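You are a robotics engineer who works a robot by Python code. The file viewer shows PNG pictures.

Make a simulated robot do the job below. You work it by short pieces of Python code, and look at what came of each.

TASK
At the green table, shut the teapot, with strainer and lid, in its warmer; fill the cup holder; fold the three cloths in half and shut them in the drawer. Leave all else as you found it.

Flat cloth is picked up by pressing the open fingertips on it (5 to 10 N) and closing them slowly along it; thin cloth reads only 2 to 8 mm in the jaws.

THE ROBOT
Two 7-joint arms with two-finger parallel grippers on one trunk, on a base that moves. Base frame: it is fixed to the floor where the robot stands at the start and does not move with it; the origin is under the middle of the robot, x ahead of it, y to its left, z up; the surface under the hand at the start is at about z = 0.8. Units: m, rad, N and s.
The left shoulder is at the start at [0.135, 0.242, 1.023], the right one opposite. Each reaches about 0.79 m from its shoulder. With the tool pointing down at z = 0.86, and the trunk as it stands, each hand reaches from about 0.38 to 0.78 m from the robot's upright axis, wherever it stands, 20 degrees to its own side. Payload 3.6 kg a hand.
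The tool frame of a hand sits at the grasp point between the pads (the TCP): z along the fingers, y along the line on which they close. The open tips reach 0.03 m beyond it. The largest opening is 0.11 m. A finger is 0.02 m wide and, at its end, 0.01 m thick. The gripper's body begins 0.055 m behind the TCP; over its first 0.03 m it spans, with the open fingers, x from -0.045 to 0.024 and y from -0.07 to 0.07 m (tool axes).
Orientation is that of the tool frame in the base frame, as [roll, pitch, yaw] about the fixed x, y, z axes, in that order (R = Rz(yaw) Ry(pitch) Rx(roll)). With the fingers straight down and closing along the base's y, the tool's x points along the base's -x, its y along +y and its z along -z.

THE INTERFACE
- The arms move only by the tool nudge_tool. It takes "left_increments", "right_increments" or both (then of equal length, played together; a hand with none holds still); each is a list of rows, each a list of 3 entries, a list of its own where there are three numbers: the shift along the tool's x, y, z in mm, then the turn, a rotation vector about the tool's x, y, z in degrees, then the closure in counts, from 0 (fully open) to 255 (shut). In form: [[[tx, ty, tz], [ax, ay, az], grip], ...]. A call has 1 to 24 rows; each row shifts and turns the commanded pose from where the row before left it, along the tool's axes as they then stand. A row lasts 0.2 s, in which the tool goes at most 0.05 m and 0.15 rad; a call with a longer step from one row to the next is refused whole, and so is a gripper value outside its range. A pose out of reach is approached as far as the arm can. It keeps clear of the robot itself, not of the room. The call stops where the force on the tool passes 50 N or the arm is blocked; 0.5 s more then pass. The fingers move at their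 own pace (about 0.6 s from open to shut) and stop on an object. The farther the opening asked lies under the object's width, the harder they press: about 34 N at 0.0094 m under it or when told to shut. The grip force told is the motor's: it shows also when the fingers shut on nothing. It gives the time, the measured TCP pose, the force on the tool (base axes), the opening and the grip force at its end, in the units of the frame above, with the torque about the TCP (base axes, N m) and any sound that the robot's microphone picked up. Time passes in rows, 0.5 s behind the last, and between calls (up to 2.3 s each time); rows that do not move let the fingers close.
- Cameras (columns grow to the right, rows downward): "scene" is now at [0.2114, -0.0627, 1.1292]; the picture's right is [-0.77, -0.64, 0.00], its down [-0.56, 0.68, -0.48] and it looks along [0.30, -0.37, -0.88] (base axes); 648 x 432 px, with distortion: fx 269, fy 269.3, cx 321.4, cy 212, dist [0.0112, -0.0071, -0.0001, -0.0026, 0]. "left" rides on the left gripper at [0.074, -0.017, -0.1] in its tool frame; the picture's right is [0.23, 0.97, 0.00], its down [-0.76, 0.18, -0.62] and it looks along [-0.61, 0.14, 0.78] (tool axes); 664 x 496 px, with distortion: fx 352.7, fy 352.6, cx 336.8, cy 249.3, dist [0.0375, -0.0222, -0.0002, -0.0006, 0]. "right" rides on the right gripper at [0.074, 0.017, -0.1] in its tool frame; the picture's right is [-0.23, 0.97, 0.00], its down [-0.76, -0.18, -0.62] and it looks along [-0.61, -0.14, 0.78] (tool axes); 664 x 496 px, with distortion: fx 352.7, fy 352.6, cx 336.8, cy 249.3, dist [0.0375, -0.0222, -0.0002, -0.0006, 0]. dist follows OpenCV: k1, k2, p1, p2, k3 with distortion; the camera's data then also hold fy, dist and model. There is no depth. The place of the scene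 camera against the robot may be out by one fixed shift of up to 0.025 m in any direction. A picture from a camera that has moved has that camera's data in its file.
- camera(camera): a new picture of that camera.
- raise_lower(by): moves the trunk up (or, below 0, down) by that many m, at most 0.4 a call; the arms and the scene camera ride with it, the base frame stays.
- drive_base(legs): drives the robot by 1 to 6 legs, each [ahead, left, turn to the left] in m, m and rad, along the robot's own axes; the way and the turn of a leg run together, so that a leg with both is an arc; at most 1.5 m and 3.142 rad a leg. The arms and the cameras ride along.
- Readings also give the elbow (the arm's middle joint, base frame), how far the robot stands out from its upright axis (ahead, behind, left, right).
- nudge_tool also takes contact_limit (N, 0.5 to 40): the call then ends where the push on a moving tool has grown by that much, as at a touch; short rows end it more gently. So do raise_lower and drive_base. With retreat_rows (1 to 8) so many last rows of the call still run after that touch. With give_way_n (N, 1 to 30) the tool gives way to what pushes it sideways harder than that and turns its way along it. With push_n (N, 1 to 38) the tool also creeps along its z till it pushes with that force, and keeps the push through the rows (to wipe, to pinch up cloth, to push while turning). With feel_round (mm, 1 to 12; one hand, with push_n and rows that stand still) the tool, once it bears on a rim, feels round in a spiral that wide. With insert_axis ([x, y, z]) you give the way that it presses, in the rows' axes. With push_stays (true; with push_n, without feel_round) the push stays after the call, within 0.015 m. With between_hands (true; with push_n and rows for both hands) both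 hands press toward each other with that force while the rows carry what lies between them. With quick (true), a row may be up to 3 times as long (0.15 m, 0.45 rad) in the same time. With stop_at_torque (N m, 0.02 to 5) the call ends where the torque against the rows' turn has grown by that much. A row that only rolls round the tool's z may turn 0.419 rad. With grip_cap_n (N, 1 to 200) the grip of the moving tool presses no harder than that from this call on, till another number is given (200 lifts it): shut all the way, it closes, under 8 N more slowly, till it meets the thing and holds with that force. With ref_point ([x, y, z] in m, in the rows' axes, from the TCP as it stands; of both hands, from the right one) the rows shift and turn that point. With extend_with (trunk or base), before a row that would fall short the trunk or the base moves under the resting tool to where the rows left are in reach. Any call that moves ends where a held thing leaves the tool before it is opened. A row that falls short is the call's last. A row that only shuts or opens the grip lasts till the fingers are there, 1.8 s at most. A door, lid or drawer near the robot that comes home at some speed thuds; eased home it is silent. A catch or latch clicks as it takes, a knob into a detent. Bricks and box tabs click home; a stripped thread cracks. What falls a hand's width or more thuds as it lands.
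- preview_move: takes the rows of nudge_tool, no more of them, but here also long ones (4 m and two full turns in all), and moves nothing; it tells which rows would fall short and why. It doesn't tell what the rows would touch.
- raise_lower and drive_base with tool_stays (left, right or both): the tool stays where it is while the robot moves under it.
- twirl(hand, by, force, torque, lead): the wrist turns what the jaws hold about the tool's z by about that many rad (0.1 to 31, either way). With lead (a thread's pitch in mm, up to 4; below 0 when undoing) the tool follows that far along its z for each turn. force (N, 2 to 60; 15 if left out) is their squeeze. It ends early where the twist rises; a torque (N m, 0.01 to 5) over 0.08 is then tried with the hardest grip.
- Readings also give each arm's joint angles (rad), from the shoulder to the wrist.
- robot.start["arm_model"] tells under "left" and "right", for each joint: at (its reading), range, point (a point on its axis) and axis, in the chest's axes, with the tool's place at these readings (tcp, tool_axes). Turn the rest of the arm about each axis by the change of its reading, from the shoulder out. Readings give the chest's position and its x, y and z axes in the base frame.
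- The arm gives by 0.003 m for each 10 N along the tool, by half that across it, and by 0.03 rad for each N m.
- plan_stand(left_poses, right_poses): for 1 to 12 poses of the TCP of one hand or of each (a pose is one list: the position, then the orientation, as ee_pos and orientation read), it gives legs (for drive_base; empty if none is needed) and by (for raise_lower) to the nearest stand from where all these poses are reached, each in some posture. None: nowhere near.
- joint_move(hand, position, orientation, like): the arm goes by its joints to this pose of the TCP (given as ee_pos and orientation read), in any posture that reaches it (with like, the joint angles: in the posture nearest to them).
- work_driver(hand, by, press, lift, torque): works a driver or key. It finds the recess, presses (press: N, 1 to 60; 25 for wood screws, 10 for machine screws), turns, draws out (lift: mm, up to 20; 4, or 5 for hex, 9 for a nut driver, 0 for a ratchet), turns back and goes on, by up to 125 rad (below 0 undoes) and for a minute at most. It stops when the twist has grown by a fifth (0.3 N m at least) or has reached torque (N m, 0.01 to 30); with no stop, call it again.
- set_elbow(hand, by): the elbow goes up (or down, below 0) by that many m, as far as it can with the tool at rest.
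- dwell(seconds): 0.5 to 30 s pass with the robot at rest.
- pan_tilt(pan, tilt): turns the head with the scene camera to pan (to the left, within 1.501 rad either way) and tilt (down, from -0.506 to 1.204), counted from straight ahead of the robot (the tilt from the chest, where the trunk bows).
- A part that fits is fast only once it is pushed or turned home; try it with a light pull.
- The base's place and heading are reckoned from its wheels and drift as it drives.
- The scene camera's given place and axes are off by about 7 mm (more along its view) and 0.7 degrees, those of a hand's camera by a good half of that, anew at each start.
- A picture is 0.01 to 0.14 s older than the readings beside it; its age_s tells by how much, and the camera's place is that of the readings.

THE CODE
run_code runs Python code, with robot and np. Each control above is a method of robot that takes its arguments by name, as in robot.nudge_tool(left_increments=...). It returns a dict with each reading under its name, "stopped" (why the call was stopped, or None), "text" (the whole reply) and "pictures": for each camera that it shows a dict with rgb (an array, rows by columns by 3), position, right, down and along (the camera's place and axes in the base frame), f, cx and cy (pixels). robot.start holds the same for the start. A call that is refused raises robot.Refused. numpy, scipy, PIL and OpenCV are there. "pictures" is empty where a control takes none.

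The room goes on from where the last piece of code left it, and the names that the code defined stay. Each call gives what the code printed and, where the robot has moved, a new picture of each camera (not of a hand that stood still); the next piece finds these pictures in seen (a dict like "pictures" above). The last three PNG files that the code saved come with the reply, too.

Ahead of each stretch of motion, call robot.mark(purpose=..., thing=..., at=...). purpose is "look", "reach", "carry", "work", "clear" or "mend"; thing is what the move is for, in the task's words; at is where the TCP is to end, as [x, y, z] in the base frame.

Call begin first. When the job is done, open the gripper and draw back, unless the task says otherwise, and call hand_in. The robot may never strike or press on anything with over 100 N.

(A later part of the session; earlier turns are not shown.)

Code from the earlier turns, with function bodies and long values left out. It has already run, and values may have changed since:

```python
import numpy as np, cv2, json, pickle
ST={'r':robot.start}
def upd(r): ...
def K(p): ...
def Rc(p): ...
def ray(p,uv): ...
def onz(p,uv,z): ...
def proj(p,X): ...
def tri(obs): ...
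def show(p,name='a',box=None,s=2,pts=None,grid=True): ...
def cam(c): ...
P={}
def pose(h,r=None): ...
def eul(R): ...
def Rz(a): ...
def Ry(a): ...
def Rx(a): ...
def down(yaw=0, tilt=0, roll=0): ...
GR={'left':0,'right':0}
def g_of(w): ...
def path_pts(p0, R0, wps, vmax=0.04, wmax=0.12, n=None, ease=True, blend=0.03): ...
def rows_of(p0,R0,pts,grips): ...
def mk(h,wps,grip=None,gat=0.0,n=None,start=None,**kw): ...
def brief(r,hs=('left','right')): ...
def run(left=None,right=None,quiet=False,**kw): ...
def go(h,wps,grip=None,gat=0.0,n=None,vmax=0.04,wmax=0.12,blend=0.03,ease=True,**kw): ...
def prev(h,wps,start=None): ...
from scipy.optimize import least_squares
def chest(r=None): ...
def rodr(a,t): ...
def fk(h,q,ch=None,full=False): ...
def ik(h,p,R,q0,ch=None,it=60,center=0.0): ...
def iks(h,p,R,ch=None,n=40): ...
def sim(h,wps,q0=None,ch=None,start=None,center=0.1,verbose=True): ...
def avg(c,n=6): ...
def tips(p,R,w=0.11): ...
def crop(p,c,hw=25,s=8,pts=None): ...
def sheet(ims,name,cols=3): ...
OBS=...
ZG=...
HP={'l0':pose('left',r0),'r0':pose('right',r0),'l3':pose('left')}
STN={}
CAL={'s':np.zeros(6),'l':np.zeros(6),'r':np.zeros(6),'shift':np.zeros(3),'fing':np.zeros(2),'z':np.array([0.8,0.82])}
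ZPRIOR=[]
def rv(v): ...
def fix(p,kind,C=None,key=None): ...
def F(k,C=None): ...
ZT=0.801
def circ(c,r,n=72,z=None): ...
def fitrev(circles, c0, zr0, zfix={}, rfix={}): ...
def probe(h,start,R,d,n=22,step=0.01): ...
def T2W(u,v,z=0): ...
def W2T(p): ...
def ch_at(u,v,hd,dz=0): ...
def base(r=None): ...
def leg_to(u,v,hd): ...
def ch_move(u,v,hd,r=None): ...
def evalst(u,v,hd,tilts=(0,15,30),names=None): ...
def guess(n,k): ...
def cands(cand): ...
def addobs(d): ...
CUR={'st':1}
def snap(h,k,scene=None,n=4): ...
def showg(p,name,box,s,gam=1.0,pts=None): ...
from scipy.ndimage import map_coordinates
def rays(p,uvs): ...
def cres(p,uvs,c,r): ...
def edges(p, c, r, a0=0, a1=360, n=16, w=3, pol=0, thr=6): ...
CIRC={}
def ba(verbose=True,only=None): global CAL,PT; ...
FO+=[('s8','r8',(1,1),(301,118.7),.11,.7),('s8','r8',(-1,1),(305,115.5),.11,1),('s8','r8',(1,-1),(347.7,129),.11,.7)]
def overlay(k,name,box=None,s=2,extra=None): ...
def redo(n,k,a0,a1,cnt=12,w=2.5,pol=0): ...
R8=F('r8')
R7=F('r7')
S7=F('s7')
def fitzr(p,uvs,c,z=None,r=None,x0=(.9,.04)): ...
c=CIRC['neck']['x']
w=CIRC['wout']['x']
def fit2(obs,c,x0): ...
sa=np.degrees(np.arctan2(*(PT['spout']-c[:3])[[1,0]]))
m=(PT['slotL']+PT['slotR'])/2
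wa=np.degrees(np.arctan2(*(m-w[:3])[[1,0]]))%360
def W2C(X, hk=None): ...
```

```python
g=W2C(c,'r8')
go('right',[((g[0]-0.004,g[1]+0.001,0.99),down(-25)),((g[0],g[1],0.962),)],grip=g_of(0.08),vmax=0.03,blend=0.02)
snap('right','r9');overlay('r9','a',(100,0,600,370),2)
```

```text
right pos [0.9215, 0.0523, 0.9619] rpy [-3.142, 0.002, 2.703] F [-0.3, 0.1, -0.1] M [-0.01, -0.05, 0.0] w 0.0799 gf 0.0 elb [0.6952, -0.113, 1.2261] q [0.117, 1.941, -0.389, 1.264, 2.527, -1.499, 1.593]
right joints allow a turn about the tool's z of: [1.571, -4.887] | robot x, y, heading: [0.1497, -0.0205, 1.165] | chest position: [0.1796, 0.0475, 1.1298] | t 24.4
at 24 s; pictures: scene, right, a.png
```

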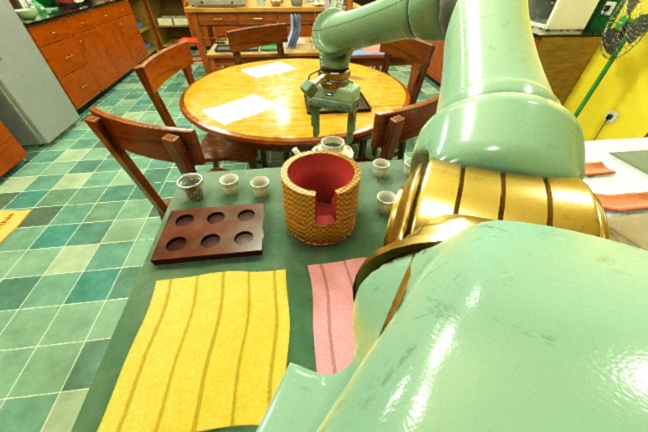

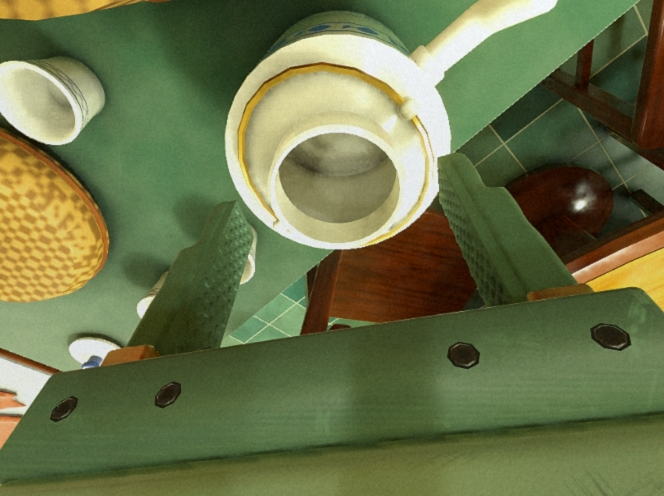

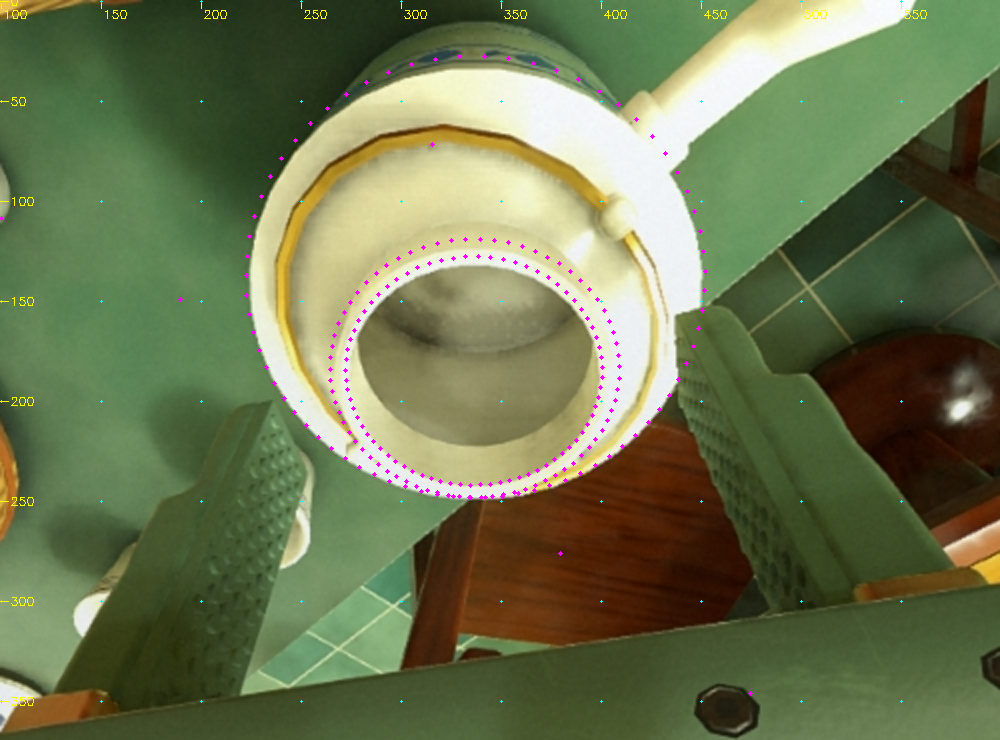

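```python
R9=F('r9')
CIRC['neckin']['obs']['r9']=[(337,132),(300,143),(282,163),(392,160),(365,136.5)]
CIRC['shoulder']['obs']['r9']=[(335,33.5),(280,48),(240,88),(225,140),(235,190),(400,52),(440,95),(450,135)]
ba(False)
redo('neckin','r9',90,260,12,3,1);redo('shoulder','r9',130,330,14,3);redo('neck','r9',120,200,6,3,-1);redo('shoulder','r8',130,330,14,2)
ba(only=['spout']);overlay('r9','a',(200,0,480,270),4)
c=CIRC['neck']['x'];w=CIRC['wout']['x'];print(W2C(c,'r9'),W2C(w),W2C(w,'r8'))
print('neck inner base',fitzr(F('r9'),[(338,222),(300,211),(380,207)],c,r=CIRC['neckin']['x'][3]))
```

```text
s [ 0.0031  0.0001 -0.0116  0.0003  0.0008 -0.0037]; l [-0.0022 -0.0012 -0.0013 -0.0124  0.0039 -0.0031]; r [ 0.0005 -0.0011  0.0038  0.0005 -0.0021 -0.0051]; shift [ 0.007  -0.0074 -0.0118]; fing [ 0.0002 -0.0008]; z [0.7998 0.8189]; h_l0 [-0.0009  0.0025  0.0009]; h_r0 [ 0.0003  0.0008 -0.0001]; h_l3 [-0.0002 -0.0024 -0.0032]; h_l4 [-0.0016 -0.0009 -0.0014]; h_r4 [ 0.0004  0.0009 -0.0002]; h_r7 [ 0.0025 -0.0019  0.0009]; h_r8 [0.0005 0.0001 0.0012]; h_r9 [-0.0011  0.0011  0.0017]; st_1 [ 0.0013  0.0002 -0.0016]; 
spout [0.9113 0.1482 0.9112]
neck [0.9234 0.0504 0.9262 0.03  ]
neckin [0.9233 0.0505 0.926  0.0266]
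shoulder [0.9234 0.0504 0.8957 0.0546]
wout [0.759  0.0769 0.9491 0.0817]
win [0.759  0.077  0.9491 0.0685]
cost 81.72848057171463 [('gFR', 's3', array([-1.1,  0.4])), ('hBL', 's3', array([ 1.2, -0. ])), ('tNR', 's0', array([1.2, 0.5])), ('neckin', 'r9', array([1.3]))]
[0.9232 0.0506 0.9245] [0.7576 0.078  0.9491] [0.7571 0.0778 0.9479]
neck inner base (array([0.9092, 0.04  ]), np.float64(1.1453191107859542))
at 24 s; pictures: a.png
```

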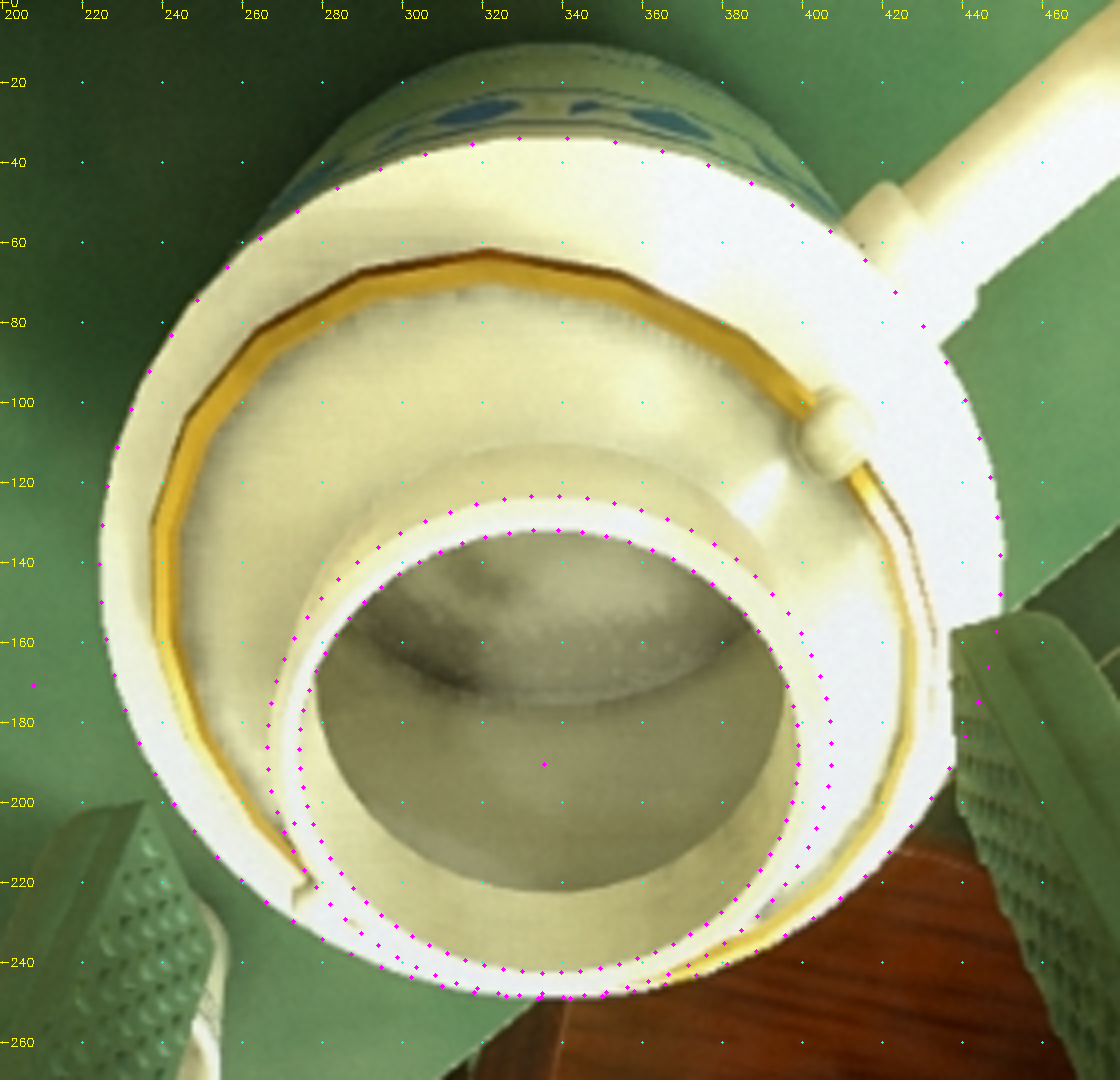

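```python
def hold(h,grip,n=1,**kw):
    return run(**{h:[[[0,0,0],[0,0,0],int(grip)]]*n},**kw)
go('right',[((0.9232,0.0506,0.938),down(-25))],n=4,contact_limit=4)
r=hold('right',g_of(0.04),3)
```

```text
right pos [0.923, 0.0508, 0.9376] rpy [-3.14, 0.002, 2.712] F [-0.1, -0.6, 0.5] M [0.08, -0.01, 0.01] w 0.0799 gf 0.0 elb [0.6991, -0.1128, 1.212] q [0.089, 1.895, -0.379, 1.258, 2.477, -1.457, 1.576]
right joints allow a turn about the tool's z of: [1.745, -4.712] | robot x, y, heading: [0.1497, -0.0205, 1.165] | chest position: [0.1797, 0.0475, 1.1298] | t 25.9
right pos [0.9232, 0.0504, 0.9391] rpy [3.138, 0.004, 2.711] F [0.8, -2.0, 3.6] M [0.12, -0.07, -0.02] w 0.0596 gf 34.7 elb [0.6988, -0.1138, 1.2131] q [0.099, 1.897, -0.386, 1.262, 2.477, -1.454, 1.576]
right joints allow a turn about the tool's z of: [1.745, -4.712] | robot x, y, heading: [0.1497, -0.0206, 1.165] | chest position: [0.1795, 0.0472, 1.1299] | t 26.9
at 27 s; pictures: scene, right
```

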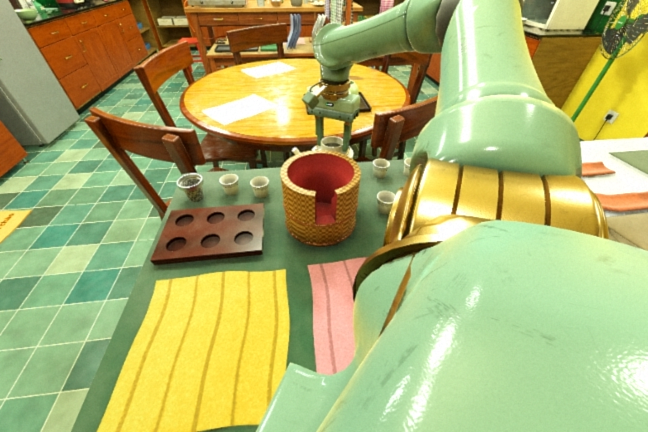

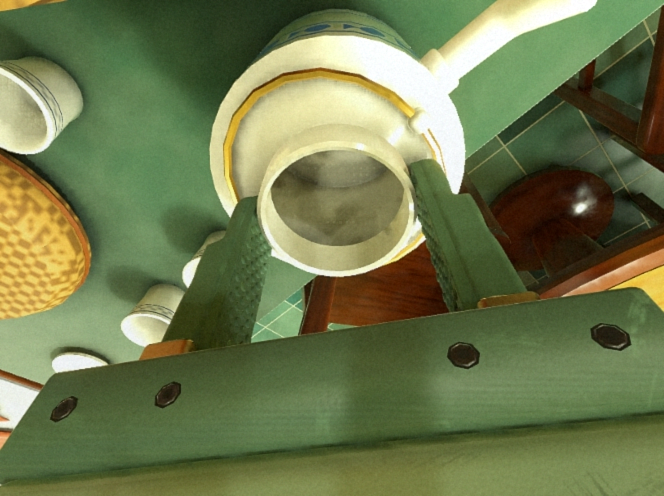

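```python
snap('right','r10')
sa=np.degrees(np.arctan2(*(PT['spout']-c[:3])[[1,0]]));m=(PT['slotL']+PT['slotR'])/2;wa=np.degrees(np.arctan2(*(m-w[:3])[[1,0]]))%360;print(sa,wa,wa-sa)
YW=-24.7+wa-sa
wp=[((0.9232,0.0506,1.115),down(-24.7)),((0.7575,0.078,1.108),down(YW))]
rows=mk('right',wp,vmax=0.03,wmax=0.11,blend=0.02);print(len(rows))
r=robot.preview_move(right_increments=rows[:24]);print(r['text'])
if 'every row' in r['text']:
    robot.mark(purpose='carry',thing='teapot',at=[0.7575,0.078,0.95])
    run(right=rows)
    snap('right','r11','s11');show(P['r11'],'a',(0,0,664,370),2);show(P['s11'],'b',(250,60,400,260),5)
```

```text
97.06392356352876 188.54542155909795 91.48149799556919
23
every row is in reach
right pos [0.7583, 0.0774, 1.1073] rpy [3.136, -0.003, -1.975] F [-0.3, -0.4, -4.0] M [0.06, -0.07, -0.01] w 0.0596 gf 34.1 elb [0.6598, -0.1858, 1.2302] q [0.857, 1.965, -0.37, 1.868, 2.759, -2.215, 0.93]
right joints allow a turn about the tool's z of: [2.793, -4.189] | robot x, y, heading: [0.1497, -0.0205, 1.165] | chest position: [0.18, 0.0475, 1.1297] | t 32.6
at 33 s; pictures: scene, right, a.png, b.png
```

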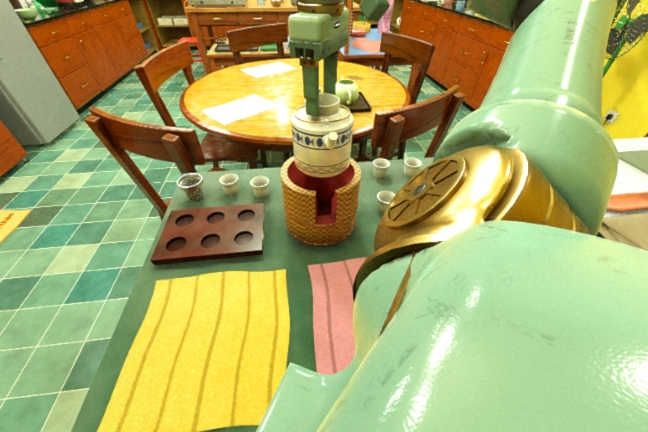

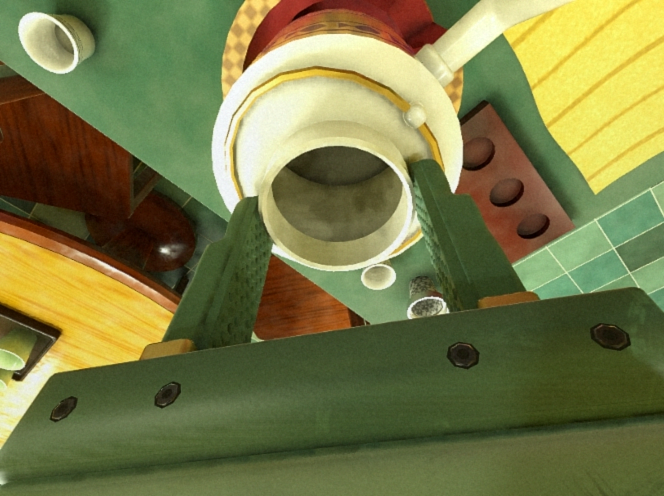

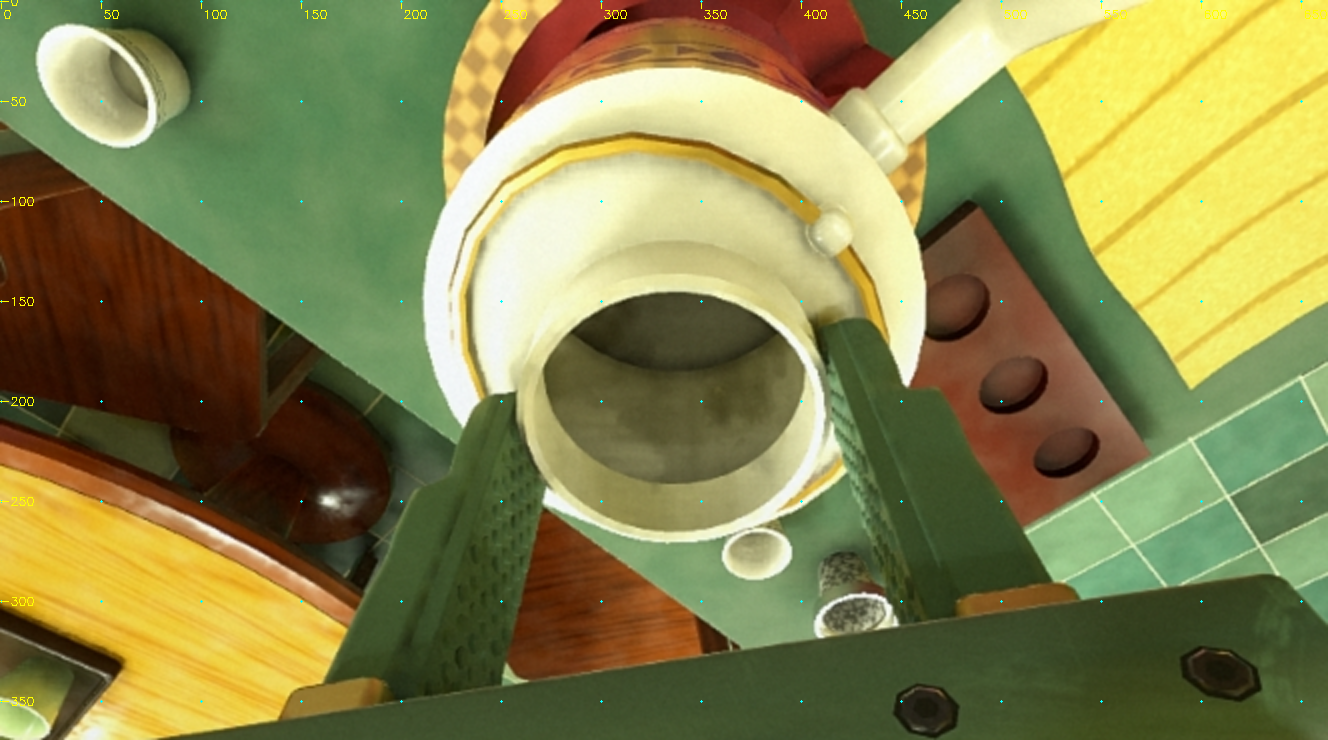

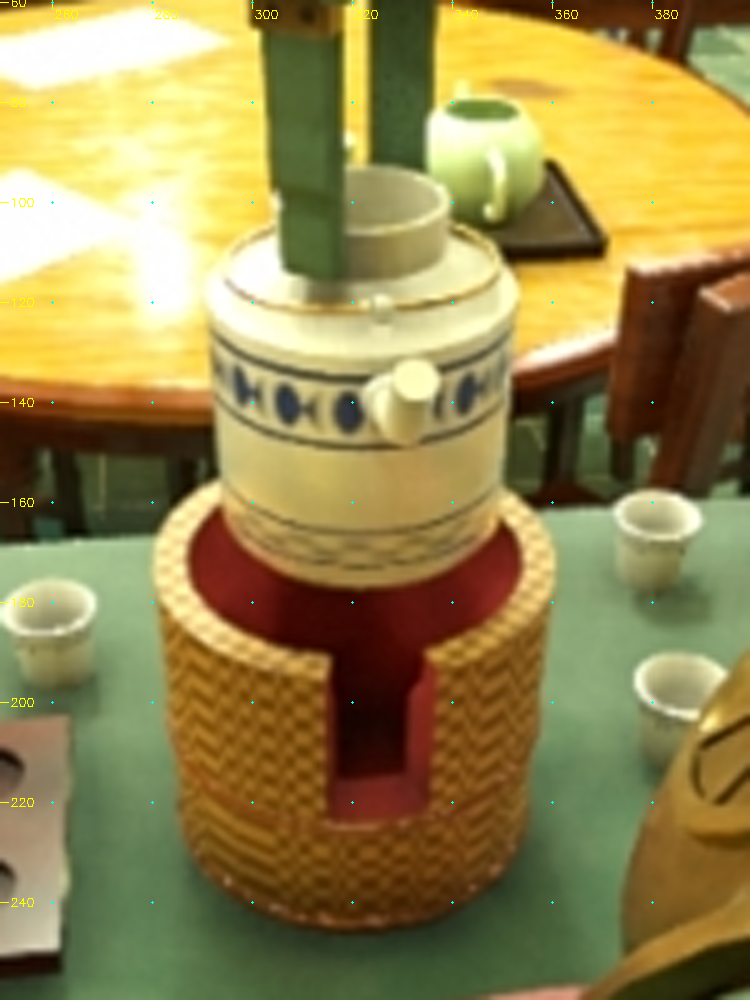

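```python
def cam_in(p,o,R):
    # camera expressed in an object's frame (origin o, axes R)
    q=dict(p);q['position']=R.T@(np.array(p['position'])-o)
    for k in('right','down','along'): q[k]=R.T@np.array(p[k])
    return q
def fitpose(obs,o0,tiltsig=0.1):
    # obs: list of (cam,uvs,dz,r)
    def f(x):
        R=rv([x[3],x[4],0]);return np.concatenate([cres(cam_in(p,x[:3],R),u,(0,0,dz),r) for p,u,dz,r in obs]+[x[3:]/tiltsig])
    s=least_squares(f,np.r_[o0,0,0],x_scale=.002,loss='soft_l1');return s.x[:3],rv([s.x[3],s.x[4],0]),np.sqrt(np.mean(s.fun**2))
R11=F('r11');S11=F('s11')
redo('wout','r11',-30,10,6,6);redo('win','r11',-55,-10,6,6,1)
CIRC['wout']['obs']['r11']=[(221,70),(226,35),(241,3),(462,85),(223,92)];CIRC['win']['obs']['r11']=[(243,65),(256,30),(277,2)]
addobs({'hFL':[('r11',(574.5,228))],'hFR':[('r11',(487.5,103))],'yFL':[('r11',(595,194))]})
ba(False);R11=F('r11');S11=F('s11');print(CAL['h_r11'],CIRC['wout']['x'])
ob=[(R11,[(337,145.5),(300,155),(278,176),(267,203),(285,245),(337,265),(385,246),(406,203),(392,170)],0,.0266),(R11,[(335,33),(280,47),(232,93),(212,155),(222,200),(400,48),(445,95),(462,150)],-.0305,.0546),(R11,[(335,8.5),(305,14),(365,13)],-.124,.0535)]
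o,Rp,e=fitpose(ob,(.758,.078,1.093));print(o,Rp[:,2],e)
def refine(ob,o,Rp,rngs):
    out=[]
    for (p,u,dz,r),(a0,a1,pol) in zip(ob,rngs): out.append((p,edges(cam_in(p,o,Rp),(0,0,dz),r,a0,a1,16,2.5,pol),dz,r))
    return out
ob2=refine(ob,o,Rp,[(0,360,1),(150,345,0),(225,265,0)]);o,Rp,e=fitpose(ob2,o);print(o,Rp[:,2],e,'foot',o+Rp@[0,0,-.126])
pts=np.vstack([circ((0,0,dz),r)@Rp.T+o for dz,r in[(0,.0266),(-.0305,.0546),(-.124,.0535)]])
overlay('r11','a',(180,0,500,290),4,pts);overlay('s11','b',(270,80,370,250),7,pts)
print('spout',tri([(S11,(332.5,136)),(F('s11'),(332.5,136.01))])[0] if 0 else onz(S11,(332.5,136),o[2]-0.015))
```

```text
[ 0.0019 -0.0005  0.0011] [0.7588 0.0767 0.9487 0.0818]
[0.7613 0.075  1.0895] [0.0057 0.0148 0.9999] 1.158504215204153
[0.761  0.0747 1.0904] [0.0029 0.0115 0.9999] 0.43908550890002945 foot [0.7607 0.0732 0.9645]
spout [0.659  0.0572 1.0754]
at 33 s; pictures: a.png, b.png
```

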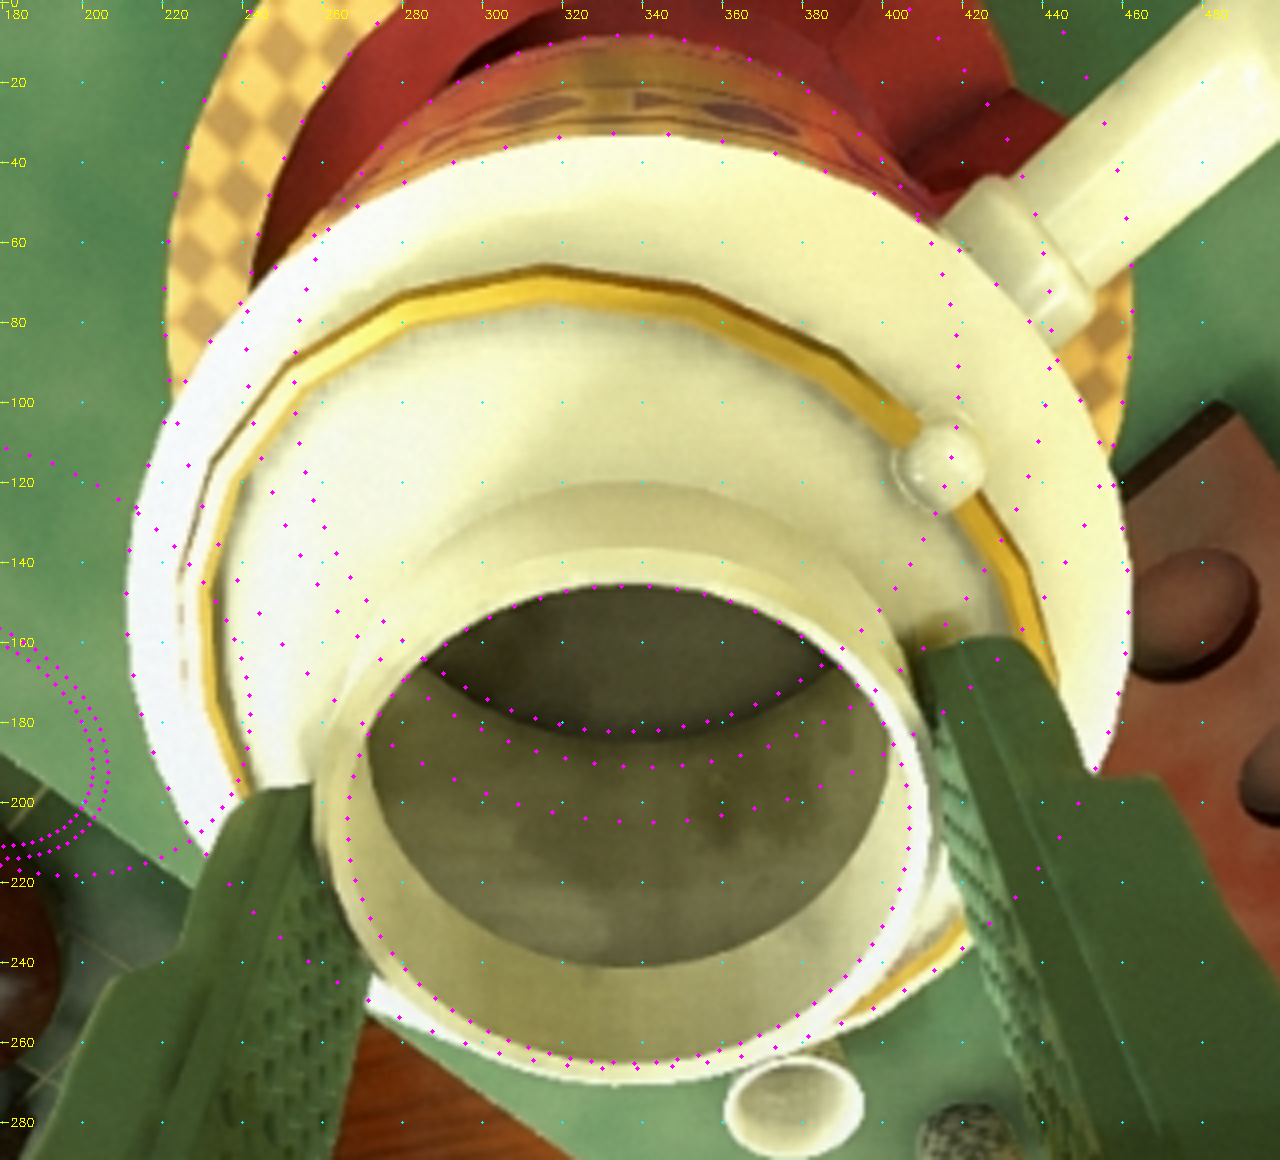

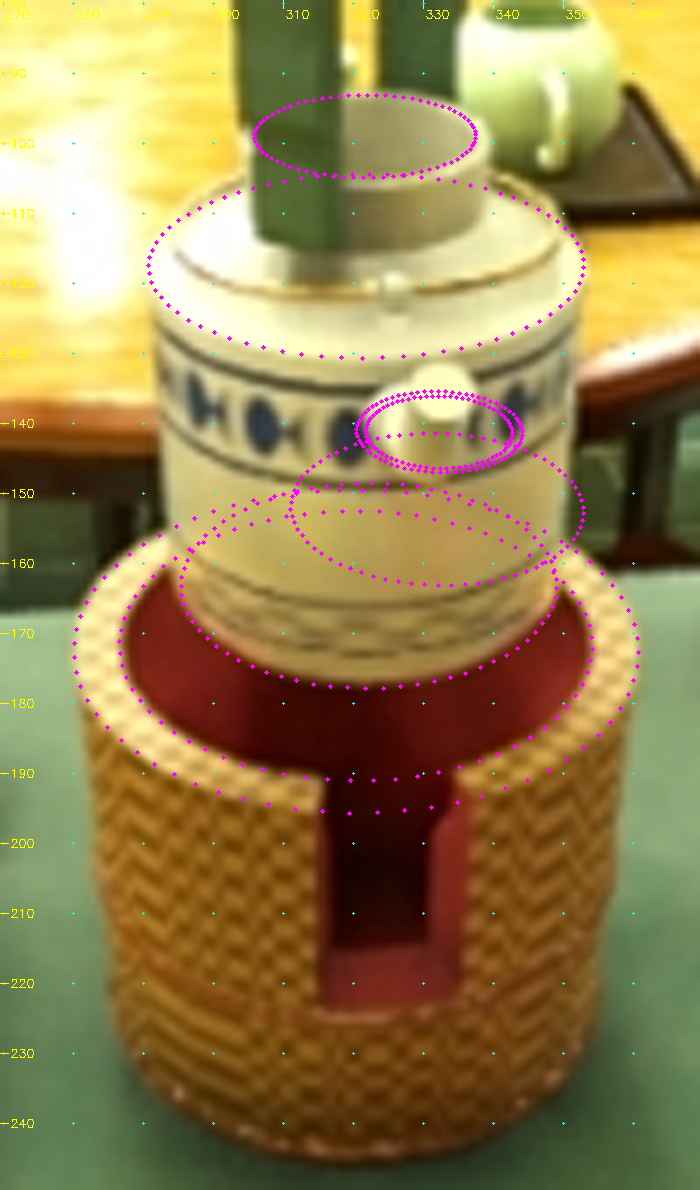

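```python
Rw=down(YW-0.8)
go('right',[((0.7563,0.0799,1.09),Rw),((0.7563,0.0799,1.065),)],vmax=0.02,blend=0.01,quiet=True)
r=go('right',[((0.7563,0.0799,0.945),Rw)],vmax=0.01,ease=False,contact_limit=4.5)
snap('right','r12','s12');show(P['s12'],'b',(250,100,400,260),5)
```

```text
STOPPED: stopped in row 13 (right hand): the force on the tool changed by as much as was asked; the commanded pose now lies on the row's line, as far along as the tool got
right pos [0.758, 0.08, 0.9544] rpy [-3.138, 0.0, -1.991] F [-0.6, -0.3, -3.1] M [0.03, -0.07, 0.01] w 0.0596 gf 34.3 elb [0.6699, -0.193, 1.184] q [1.1, 1.894, -0.99, 2.039, 2.234, -1.702, 0.733]
right joints allow a turn about the tool's z of: [3.142, -3.84] | robot x, y, heading: [0.1497, -0.0205, 1.165] | chest position: [0.1801, 0.0478, 1.128] | stopped in row 13 (right hand): the force on the tool changed by as much as was asked; the commanded pose now lies on the row's line, as far along as the tool got | t 39.3
at 39 s; pictures: scene, right, b.png
```

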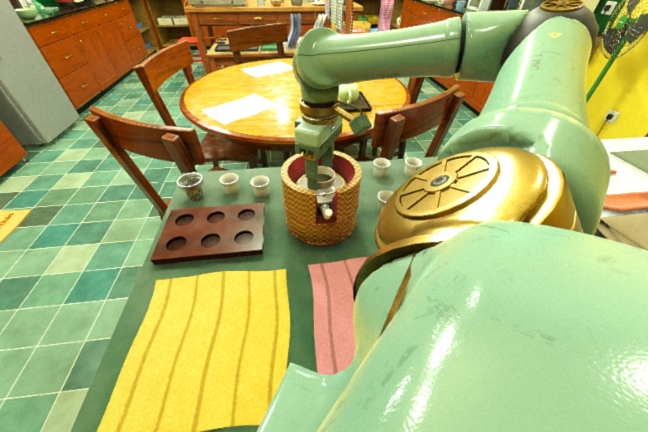

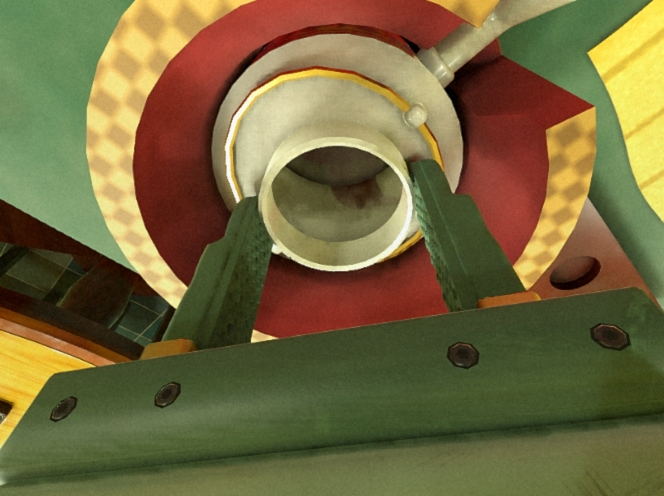

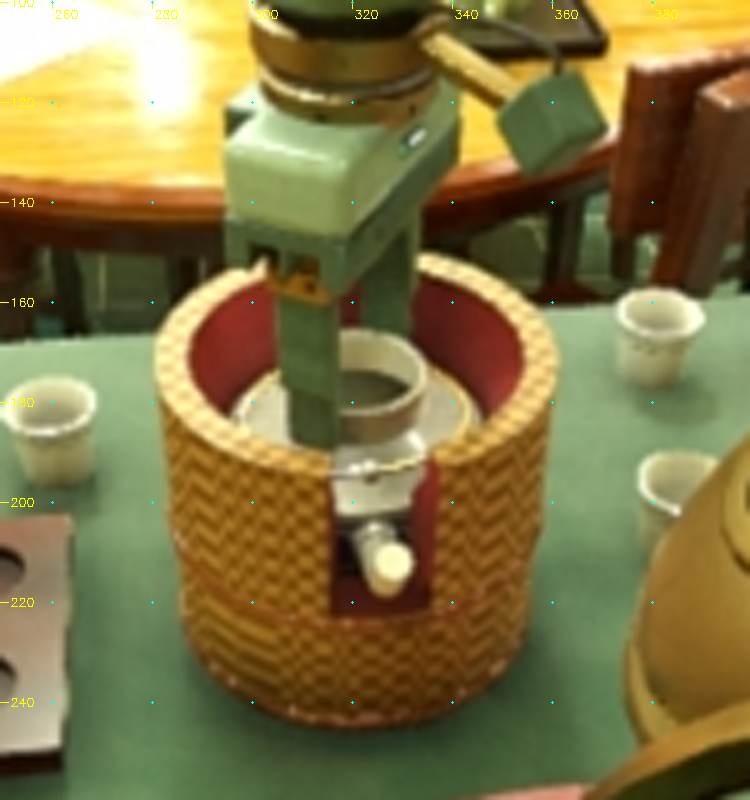

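```python
ims=[crop(P['r7'],(307,300),35,8),crop(P['l4'],(230,138),35,8),crop(P['l3'],(212,203),35,8),crop(P['s12'],(190,186),20,14)]
sheet(ims,'a',2)
```

```text
at 39 s; pictures: a.png
```

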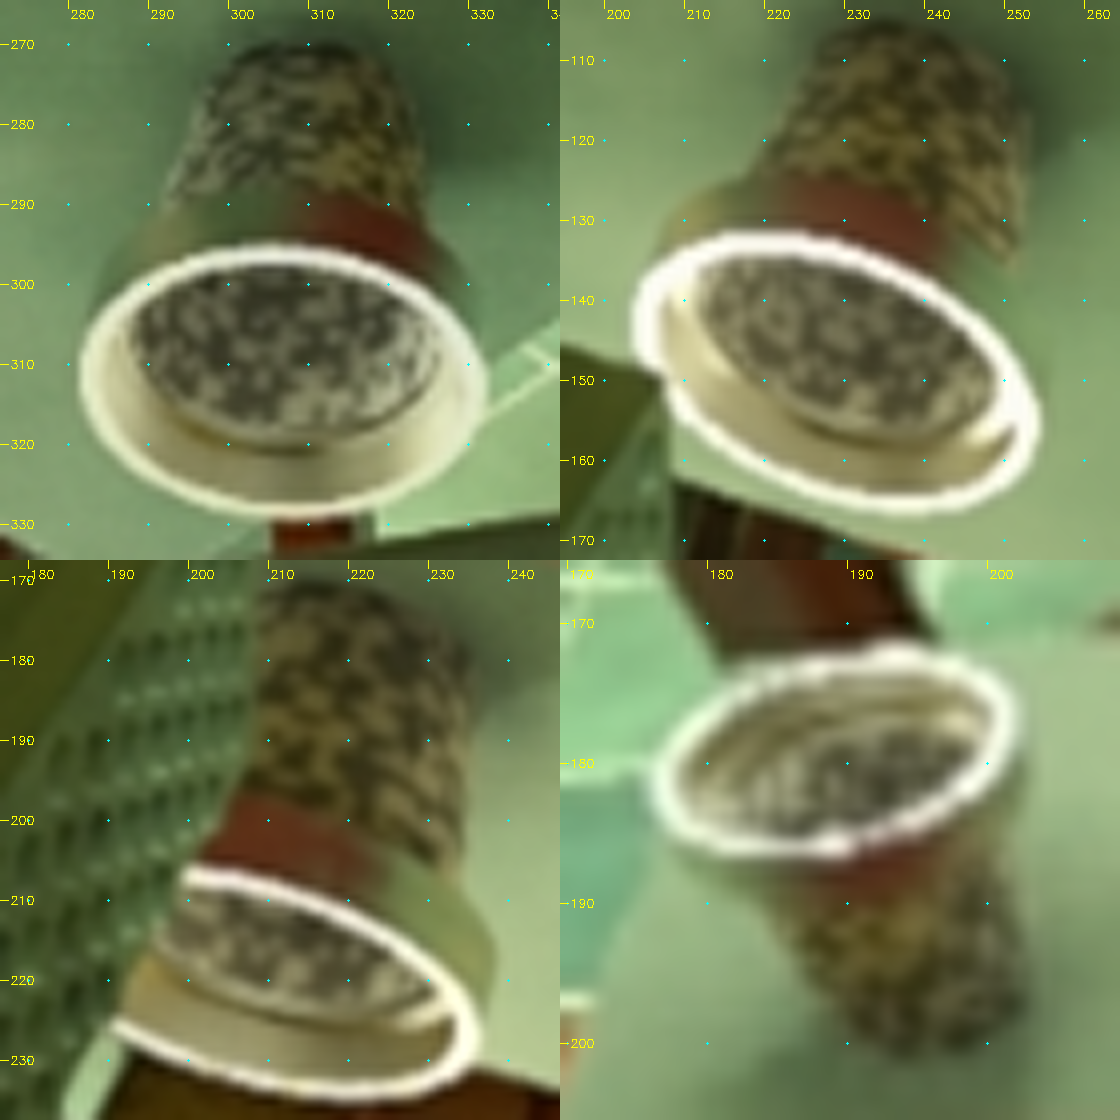

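```python
for n in('neck','neckin','shoulder'): CIRC[n]['old']=True
CIRC['str']=dict(x=np.array([.844,.406,.859,.031]),obs={'r7':[(281.5,312),(332.3,313),(307,295.3),(307,329.2),(289,300),(325,301),(289,324),(325,324.5)],'l4':[(203.7,142),(220,131.3),(242,137.5),(254.3,155),(238,166.3),(215,159)],'l3':[(200,206),(220,210.5),(236.3,227),(220,235),(200,231.5)],'s12':[(176.2,181),(202,176.5),(194,171.8),(186,186.6)]})
CIRC['win']['obs']['r12']=edges(F('r12'),CIRC['win']['x'][:3],CIRC['win']['x'][3],-80,20,10,8,1)
ba(False);x=CIRC['str']['x'];print(x,CAL['h_r12'])
print('collar low',fitzr(F('r7'),[(307,288.3),(295,290.7),(320,291)],x,r=x[3]),fitzr(F('l4'),[(224,124),(235,126),(212,126)],x,r=x[3]))
print('foot',fitzr(F('r7'),[(310,269.5),(300,272.5),(319,273)],x,z=.8))
overlay('r12','a',(60,0,620,350),2)
sc=W2C(x,'r7');print(sc)
q0=np.array(ST['r']['right_joint angles'])
for yaw,t in[(45,15),(45,20),(45,25),(55,20),(35,20)]:
    print(yaw,t);q,_,_=sim('right',[((.758,.08,1.02),),((.80,.33,0.98),down(yaw,t)),((sc[0],sc[1],0.875),)]);
    q,_,_=sim('right',[((sc[0],sc[1],0.95),),((.758,.08,1.05),down(20,t)),((.758,.08,.965),)],q)
```

```text
[0.8415 0.4057 0.8577 0.0303] [ 0.0013 -0.0004  0.0009]
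collar low (array([0.8469, 0.04  ]), np.float64(0.34498632867319845)) (array([0.846, 0.04 ]), np.float64(0.23885955422128036))
foot (array([0.9  , 0.017]), np.float64(0.330583186584376))
[0.8373 0.4087 0.8578]
45 15
right err 0.0002 margin 0.03 [-1.1219  2.4897  0.6301  0.8901  2.4382 -1.0432  0.7058] elb [0.6719 0.1375 1.1632]
right err 0.0001 margin 0.05 [ 0.9823  2.0409 -0.9368  2.2308  1.9217 -1.3955  1.5708] elb [ 0.6472 -0.2092  1.2222]
45 20
right err 0.0001 margin 0.03 [-1.12    2.4044  0.7408  1.0238  2.1608 -0.9678  0.8437] elb [0.6842 0.1167 1.1623]
right err 0.0001 margin 0.11 [-0.6576  1.1446  1.1395  2.2935  1.9651 -2.2065  1.8587] elb [ 0.6531 -0.2114  1.0467]
45 25
right err 0.0001 margin 0.09 [-1.0656  2.3856  0.6605  1.1348  2.0148 -0.8253  0.9386] elb [0.687  0.1082 1.1725]
right err 0.0001 margin 0.16 [ 1.0613  2.0718 -1.0349  2.3526  1.653  -1.3281  1.705 ] elb [ 0.6385 -0.2215  1.2193]
55 20
right err 0.0001 margin 0.03 [-1.1219  2.3845  0.7448  1.0161  2.2299 -0.9381  0.5921] elb [0.6872 0.1114 1.1609]
right err 0.0001 margin 0.10 [-0.6576  1.1446  1.1395  2.2935  1.9651 -2.2065  1.8587] elb [ 0.6531 -0.2114  1.0467]
35 20
right err 0.0001 margin 0.03 [-1.1219  2.4335  0.7311  1.0134  2.1272 -1.0115  1.075 ] elb [0.6799 0.1244 1.1629]
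right err 0.0001 margin 0.10 [ 1.0251  2.0575 -0.9856  2.2932  1.7907 -1.3571  1.6333] elb [ 0.6425 -0.2158  1.2209]
at 39 s; pictures: a.png
```

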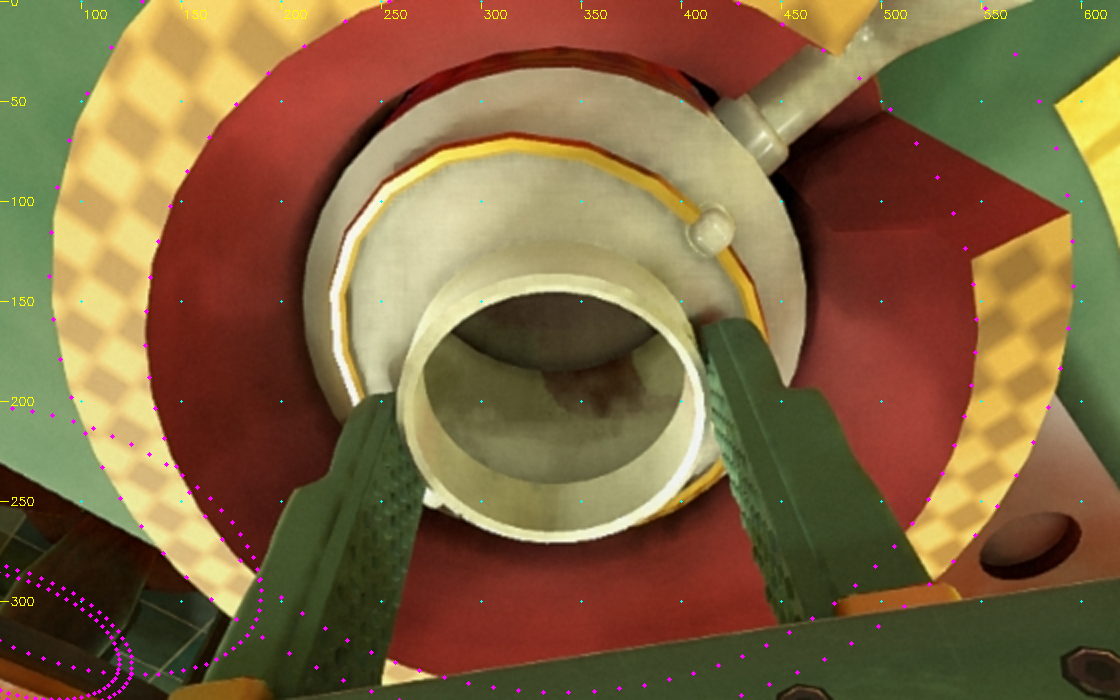

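```python
Rs=down(45,22);gs=sc+[0,0,-0.0048]-Rs@[0,0,0.0245];print(gs)
p,R=pose('right')
robot.mark(purpose='clear',thing='teapot',at=[0.758,0.08,1.01])
rel=[[[0,0,0.8],[0,0,0],GR['right']],[[0,0,0],[0,0,0],g_of(0.078)],[[0,0,0],[0,0,0],g_of(0.078)]]
wp=[(p+[0,0,0.062],R),((0.775,0.22,1.01),down(55,10)),(gs+[-0.004,-0.004,0.07],Rs),(gs+[0,0,0.028],Rs)]
GR0=GR['right'];GR['right']=g_of(0.08);rows=mk('right',wp,start=(p-[0,0,.0008],R),vmax=0.035,blend=0.02);GR['right']=GR0
print(len(rows),robot.preview_move(right_increments=rel+rows)['text'])
```

```text
[0.8308 0.4022 0.8757]
15 every row is in reach
at 39 s; pictures: scene
```

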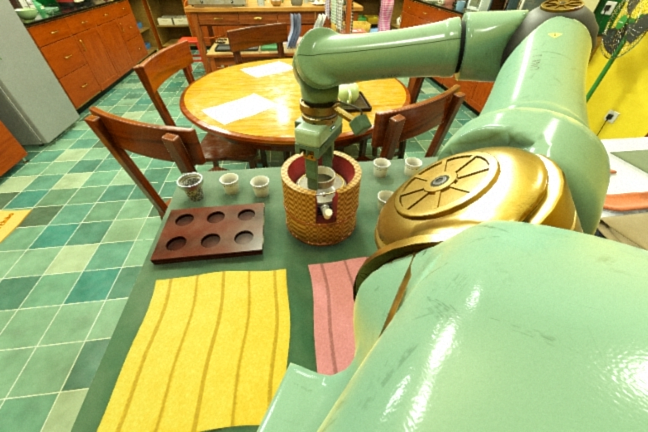

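```python
run(right=rel+rows[:4],quiet=True) if False else None
robot.mark(purpose='clear',thing='teapot',at=[0.758,0.08,1.01])
r=run(right=rel,quiet=True);print(r['right_grip_width'],r['right_contact_force'])
snap('right','r13')
robot.mark(purpose='reach',thing='strainer',at=[float(v) for v in gs])
go('right',wp,grip=g_of(0.08),vmax=0.035,blend=0.02)
snap('right','r14','s14');overlay('r14','a',(100,0,600,370),2)
```

```text
0.0785 [-0.4, -0.1, 0.3]
right pos [0.8316, 0.4028, 0.9048] rpy [3.14, 0.386, -2.356] F [-0.6, -0.8, 0.0] M [0.09, -0.08, 0.01] w 0.0785 gf 0.0 elb [0.6769, 0.09, 1.0129] q [1.199, 0.744, -0.583, 1.164, 1.346, -1.85, 1.054]
right joints allow a turn about the tool's z of: [3.142, -4.014] | robot x, y, heading: [0.1497, -0.0205, 1.165] | chest position: [0.18, 0.0481, 1.1274] | t 43.9
at 44 s; pictures: scene, right, a.png
```

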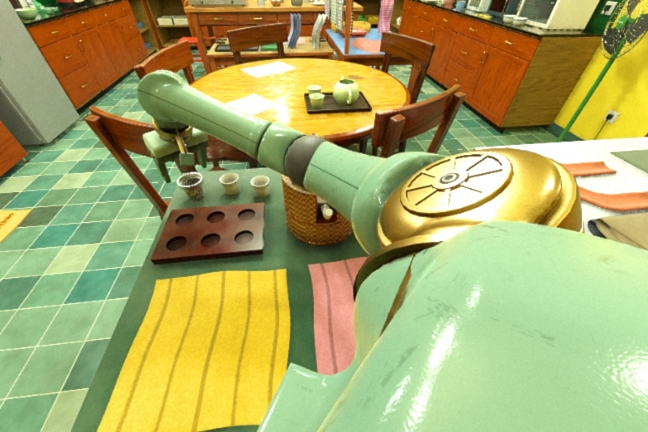

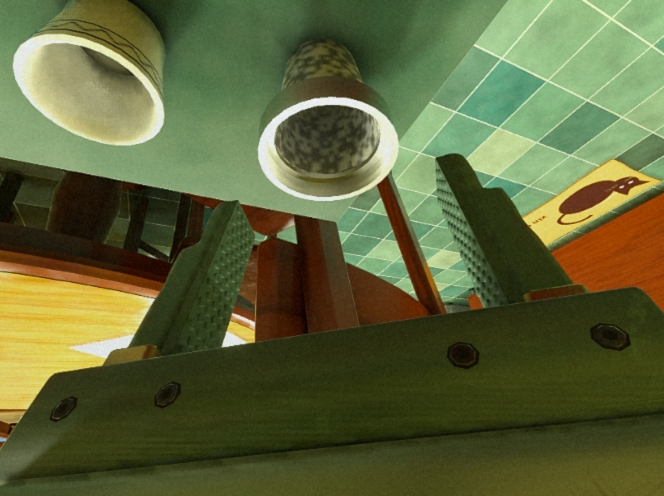

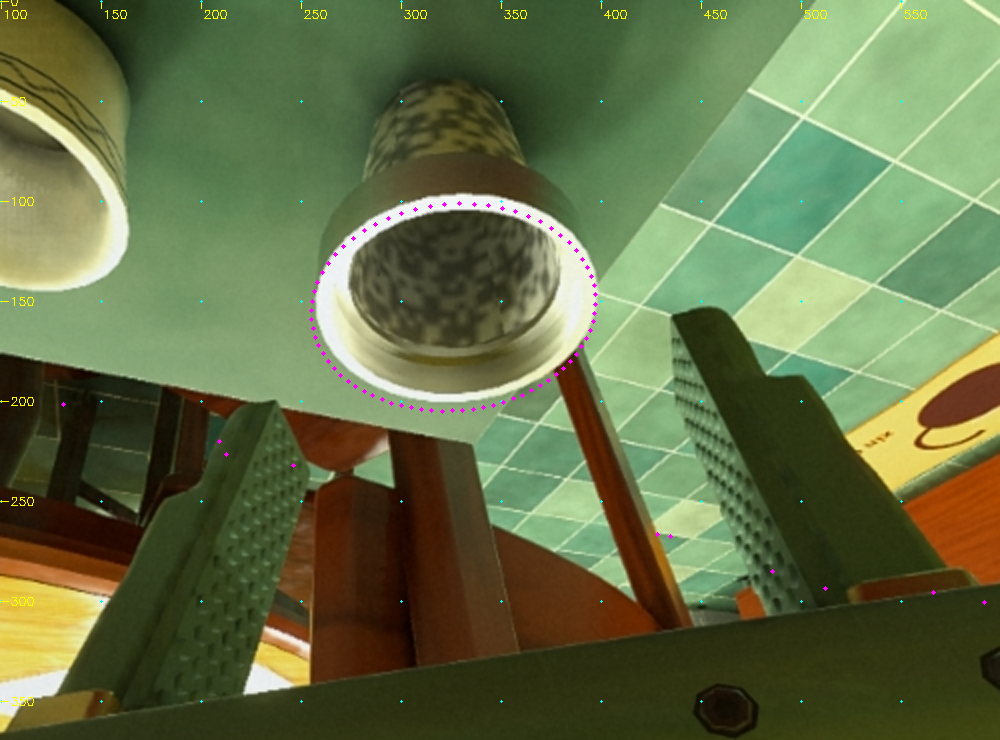

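```python
x=CIRC['str']['x']
CIRC['str']['obs']['r14']=edges(F('r14'),x[:3]+np.array([-.002,-.002,0]),x[3],-50,260,20,4,-1)
addobs({'tBL':[('r14',(336,221.5))]})
ba(False);redo('str','r14',0,360,24,2,-1);ba(False)
x=CIRC['str']['x'];print(x,CAL['h_r14'],W2C(x,'r14'))
r=upd(robot.set_elbow(hand='right',by=0.11));brief(r,['right'])
snap('right','r15','s15')
```

```text
[0.8415 0.4059 0.8573 0.0302] [ 0.0004 -0.0005  0.0024] [0.8392 0.4076 0.8548]
right pos [0.832, 0.4028, 0.9049] rpy [3.14, 0.389, -2.356] F [-0.4, -0.4, 0.4] M [0.03, -0.05, -0.01] w 0.0785 gf 0.0 elb [0.7049, 0.0741, 1.1157] q [1.744, 0.923, -1.672, 1.162, 1.735, -1.339, 1.066]
robot x, y, heading: [0.1497, -0.0205, 1.165] | chest position: [0.1797, 0.0476, 1.1291] | t 45.6
at 46 s; pictures: scene
```

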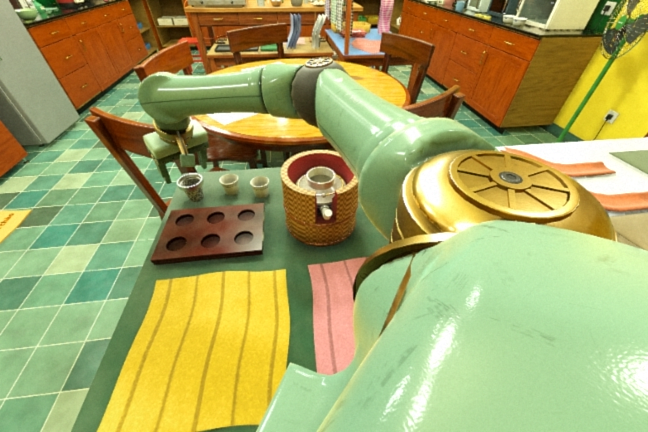

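```python
sc=W2C(x,'r14');gs=sc+[0,0,-0.0045]-Rs@[0,0,0.0245];print(gs)
qs=[1.1,1.894,-0.99,2.039,2.234,-1.702,0.733]
for cen in (0,0.01,0.03): sim('right',wp,qs,center=cen)
go('right',[(gs,Rs)],n=4,contact_limit=3,quiet=True)
r=hold('right',g_of(0.055),3)
snap('right','r16');overlay('r13','b',(60,0,620,350),2)
```

```text
[0.8327 0.4011 0.8731]
right err 0.0001 margin 0.45 [ 1.1697  0.7075 -0.5074  1.1571  1.2998 -1.8798  1.038 ] elb [0.6711 0.0943 1.0059]
right err 0.0000 margin 0.45 [ 1.2101  0.7547 -0.6249  1.1569  1.3584 -1.8232  1.0552] elb [0.6787 0.0883 1.0172]
right err 0.0000 margin 0.46 [ 1.2812  0.813  -0.7997  1.1569  1.4354 -1.739   1.0722] elb [0.6877 0.0816 1.0342]
right pos [0.8324, 0.4009, 0.873] rpy [-3.135, 0.382, -2.355] F [-0.4, -0.5, 0.4] M [0.04, -0.05, 0.0] w 0.0594 gf 15.9 elb [0.7031, 0.0769, 1.1021] q [1.679, 0.909, -1.669, 1.134, 1.696, -1.278, 1.047]
right joints allow a turn about the tool's z of: [1.92, -4.014] | robot x, y, heading: [0.1497, -0.0205, 1.165] | chest position: [0.1798, 0.0477, 1.1291] | t 48.2
at 48 s; pictures: scene, right, b.png
```

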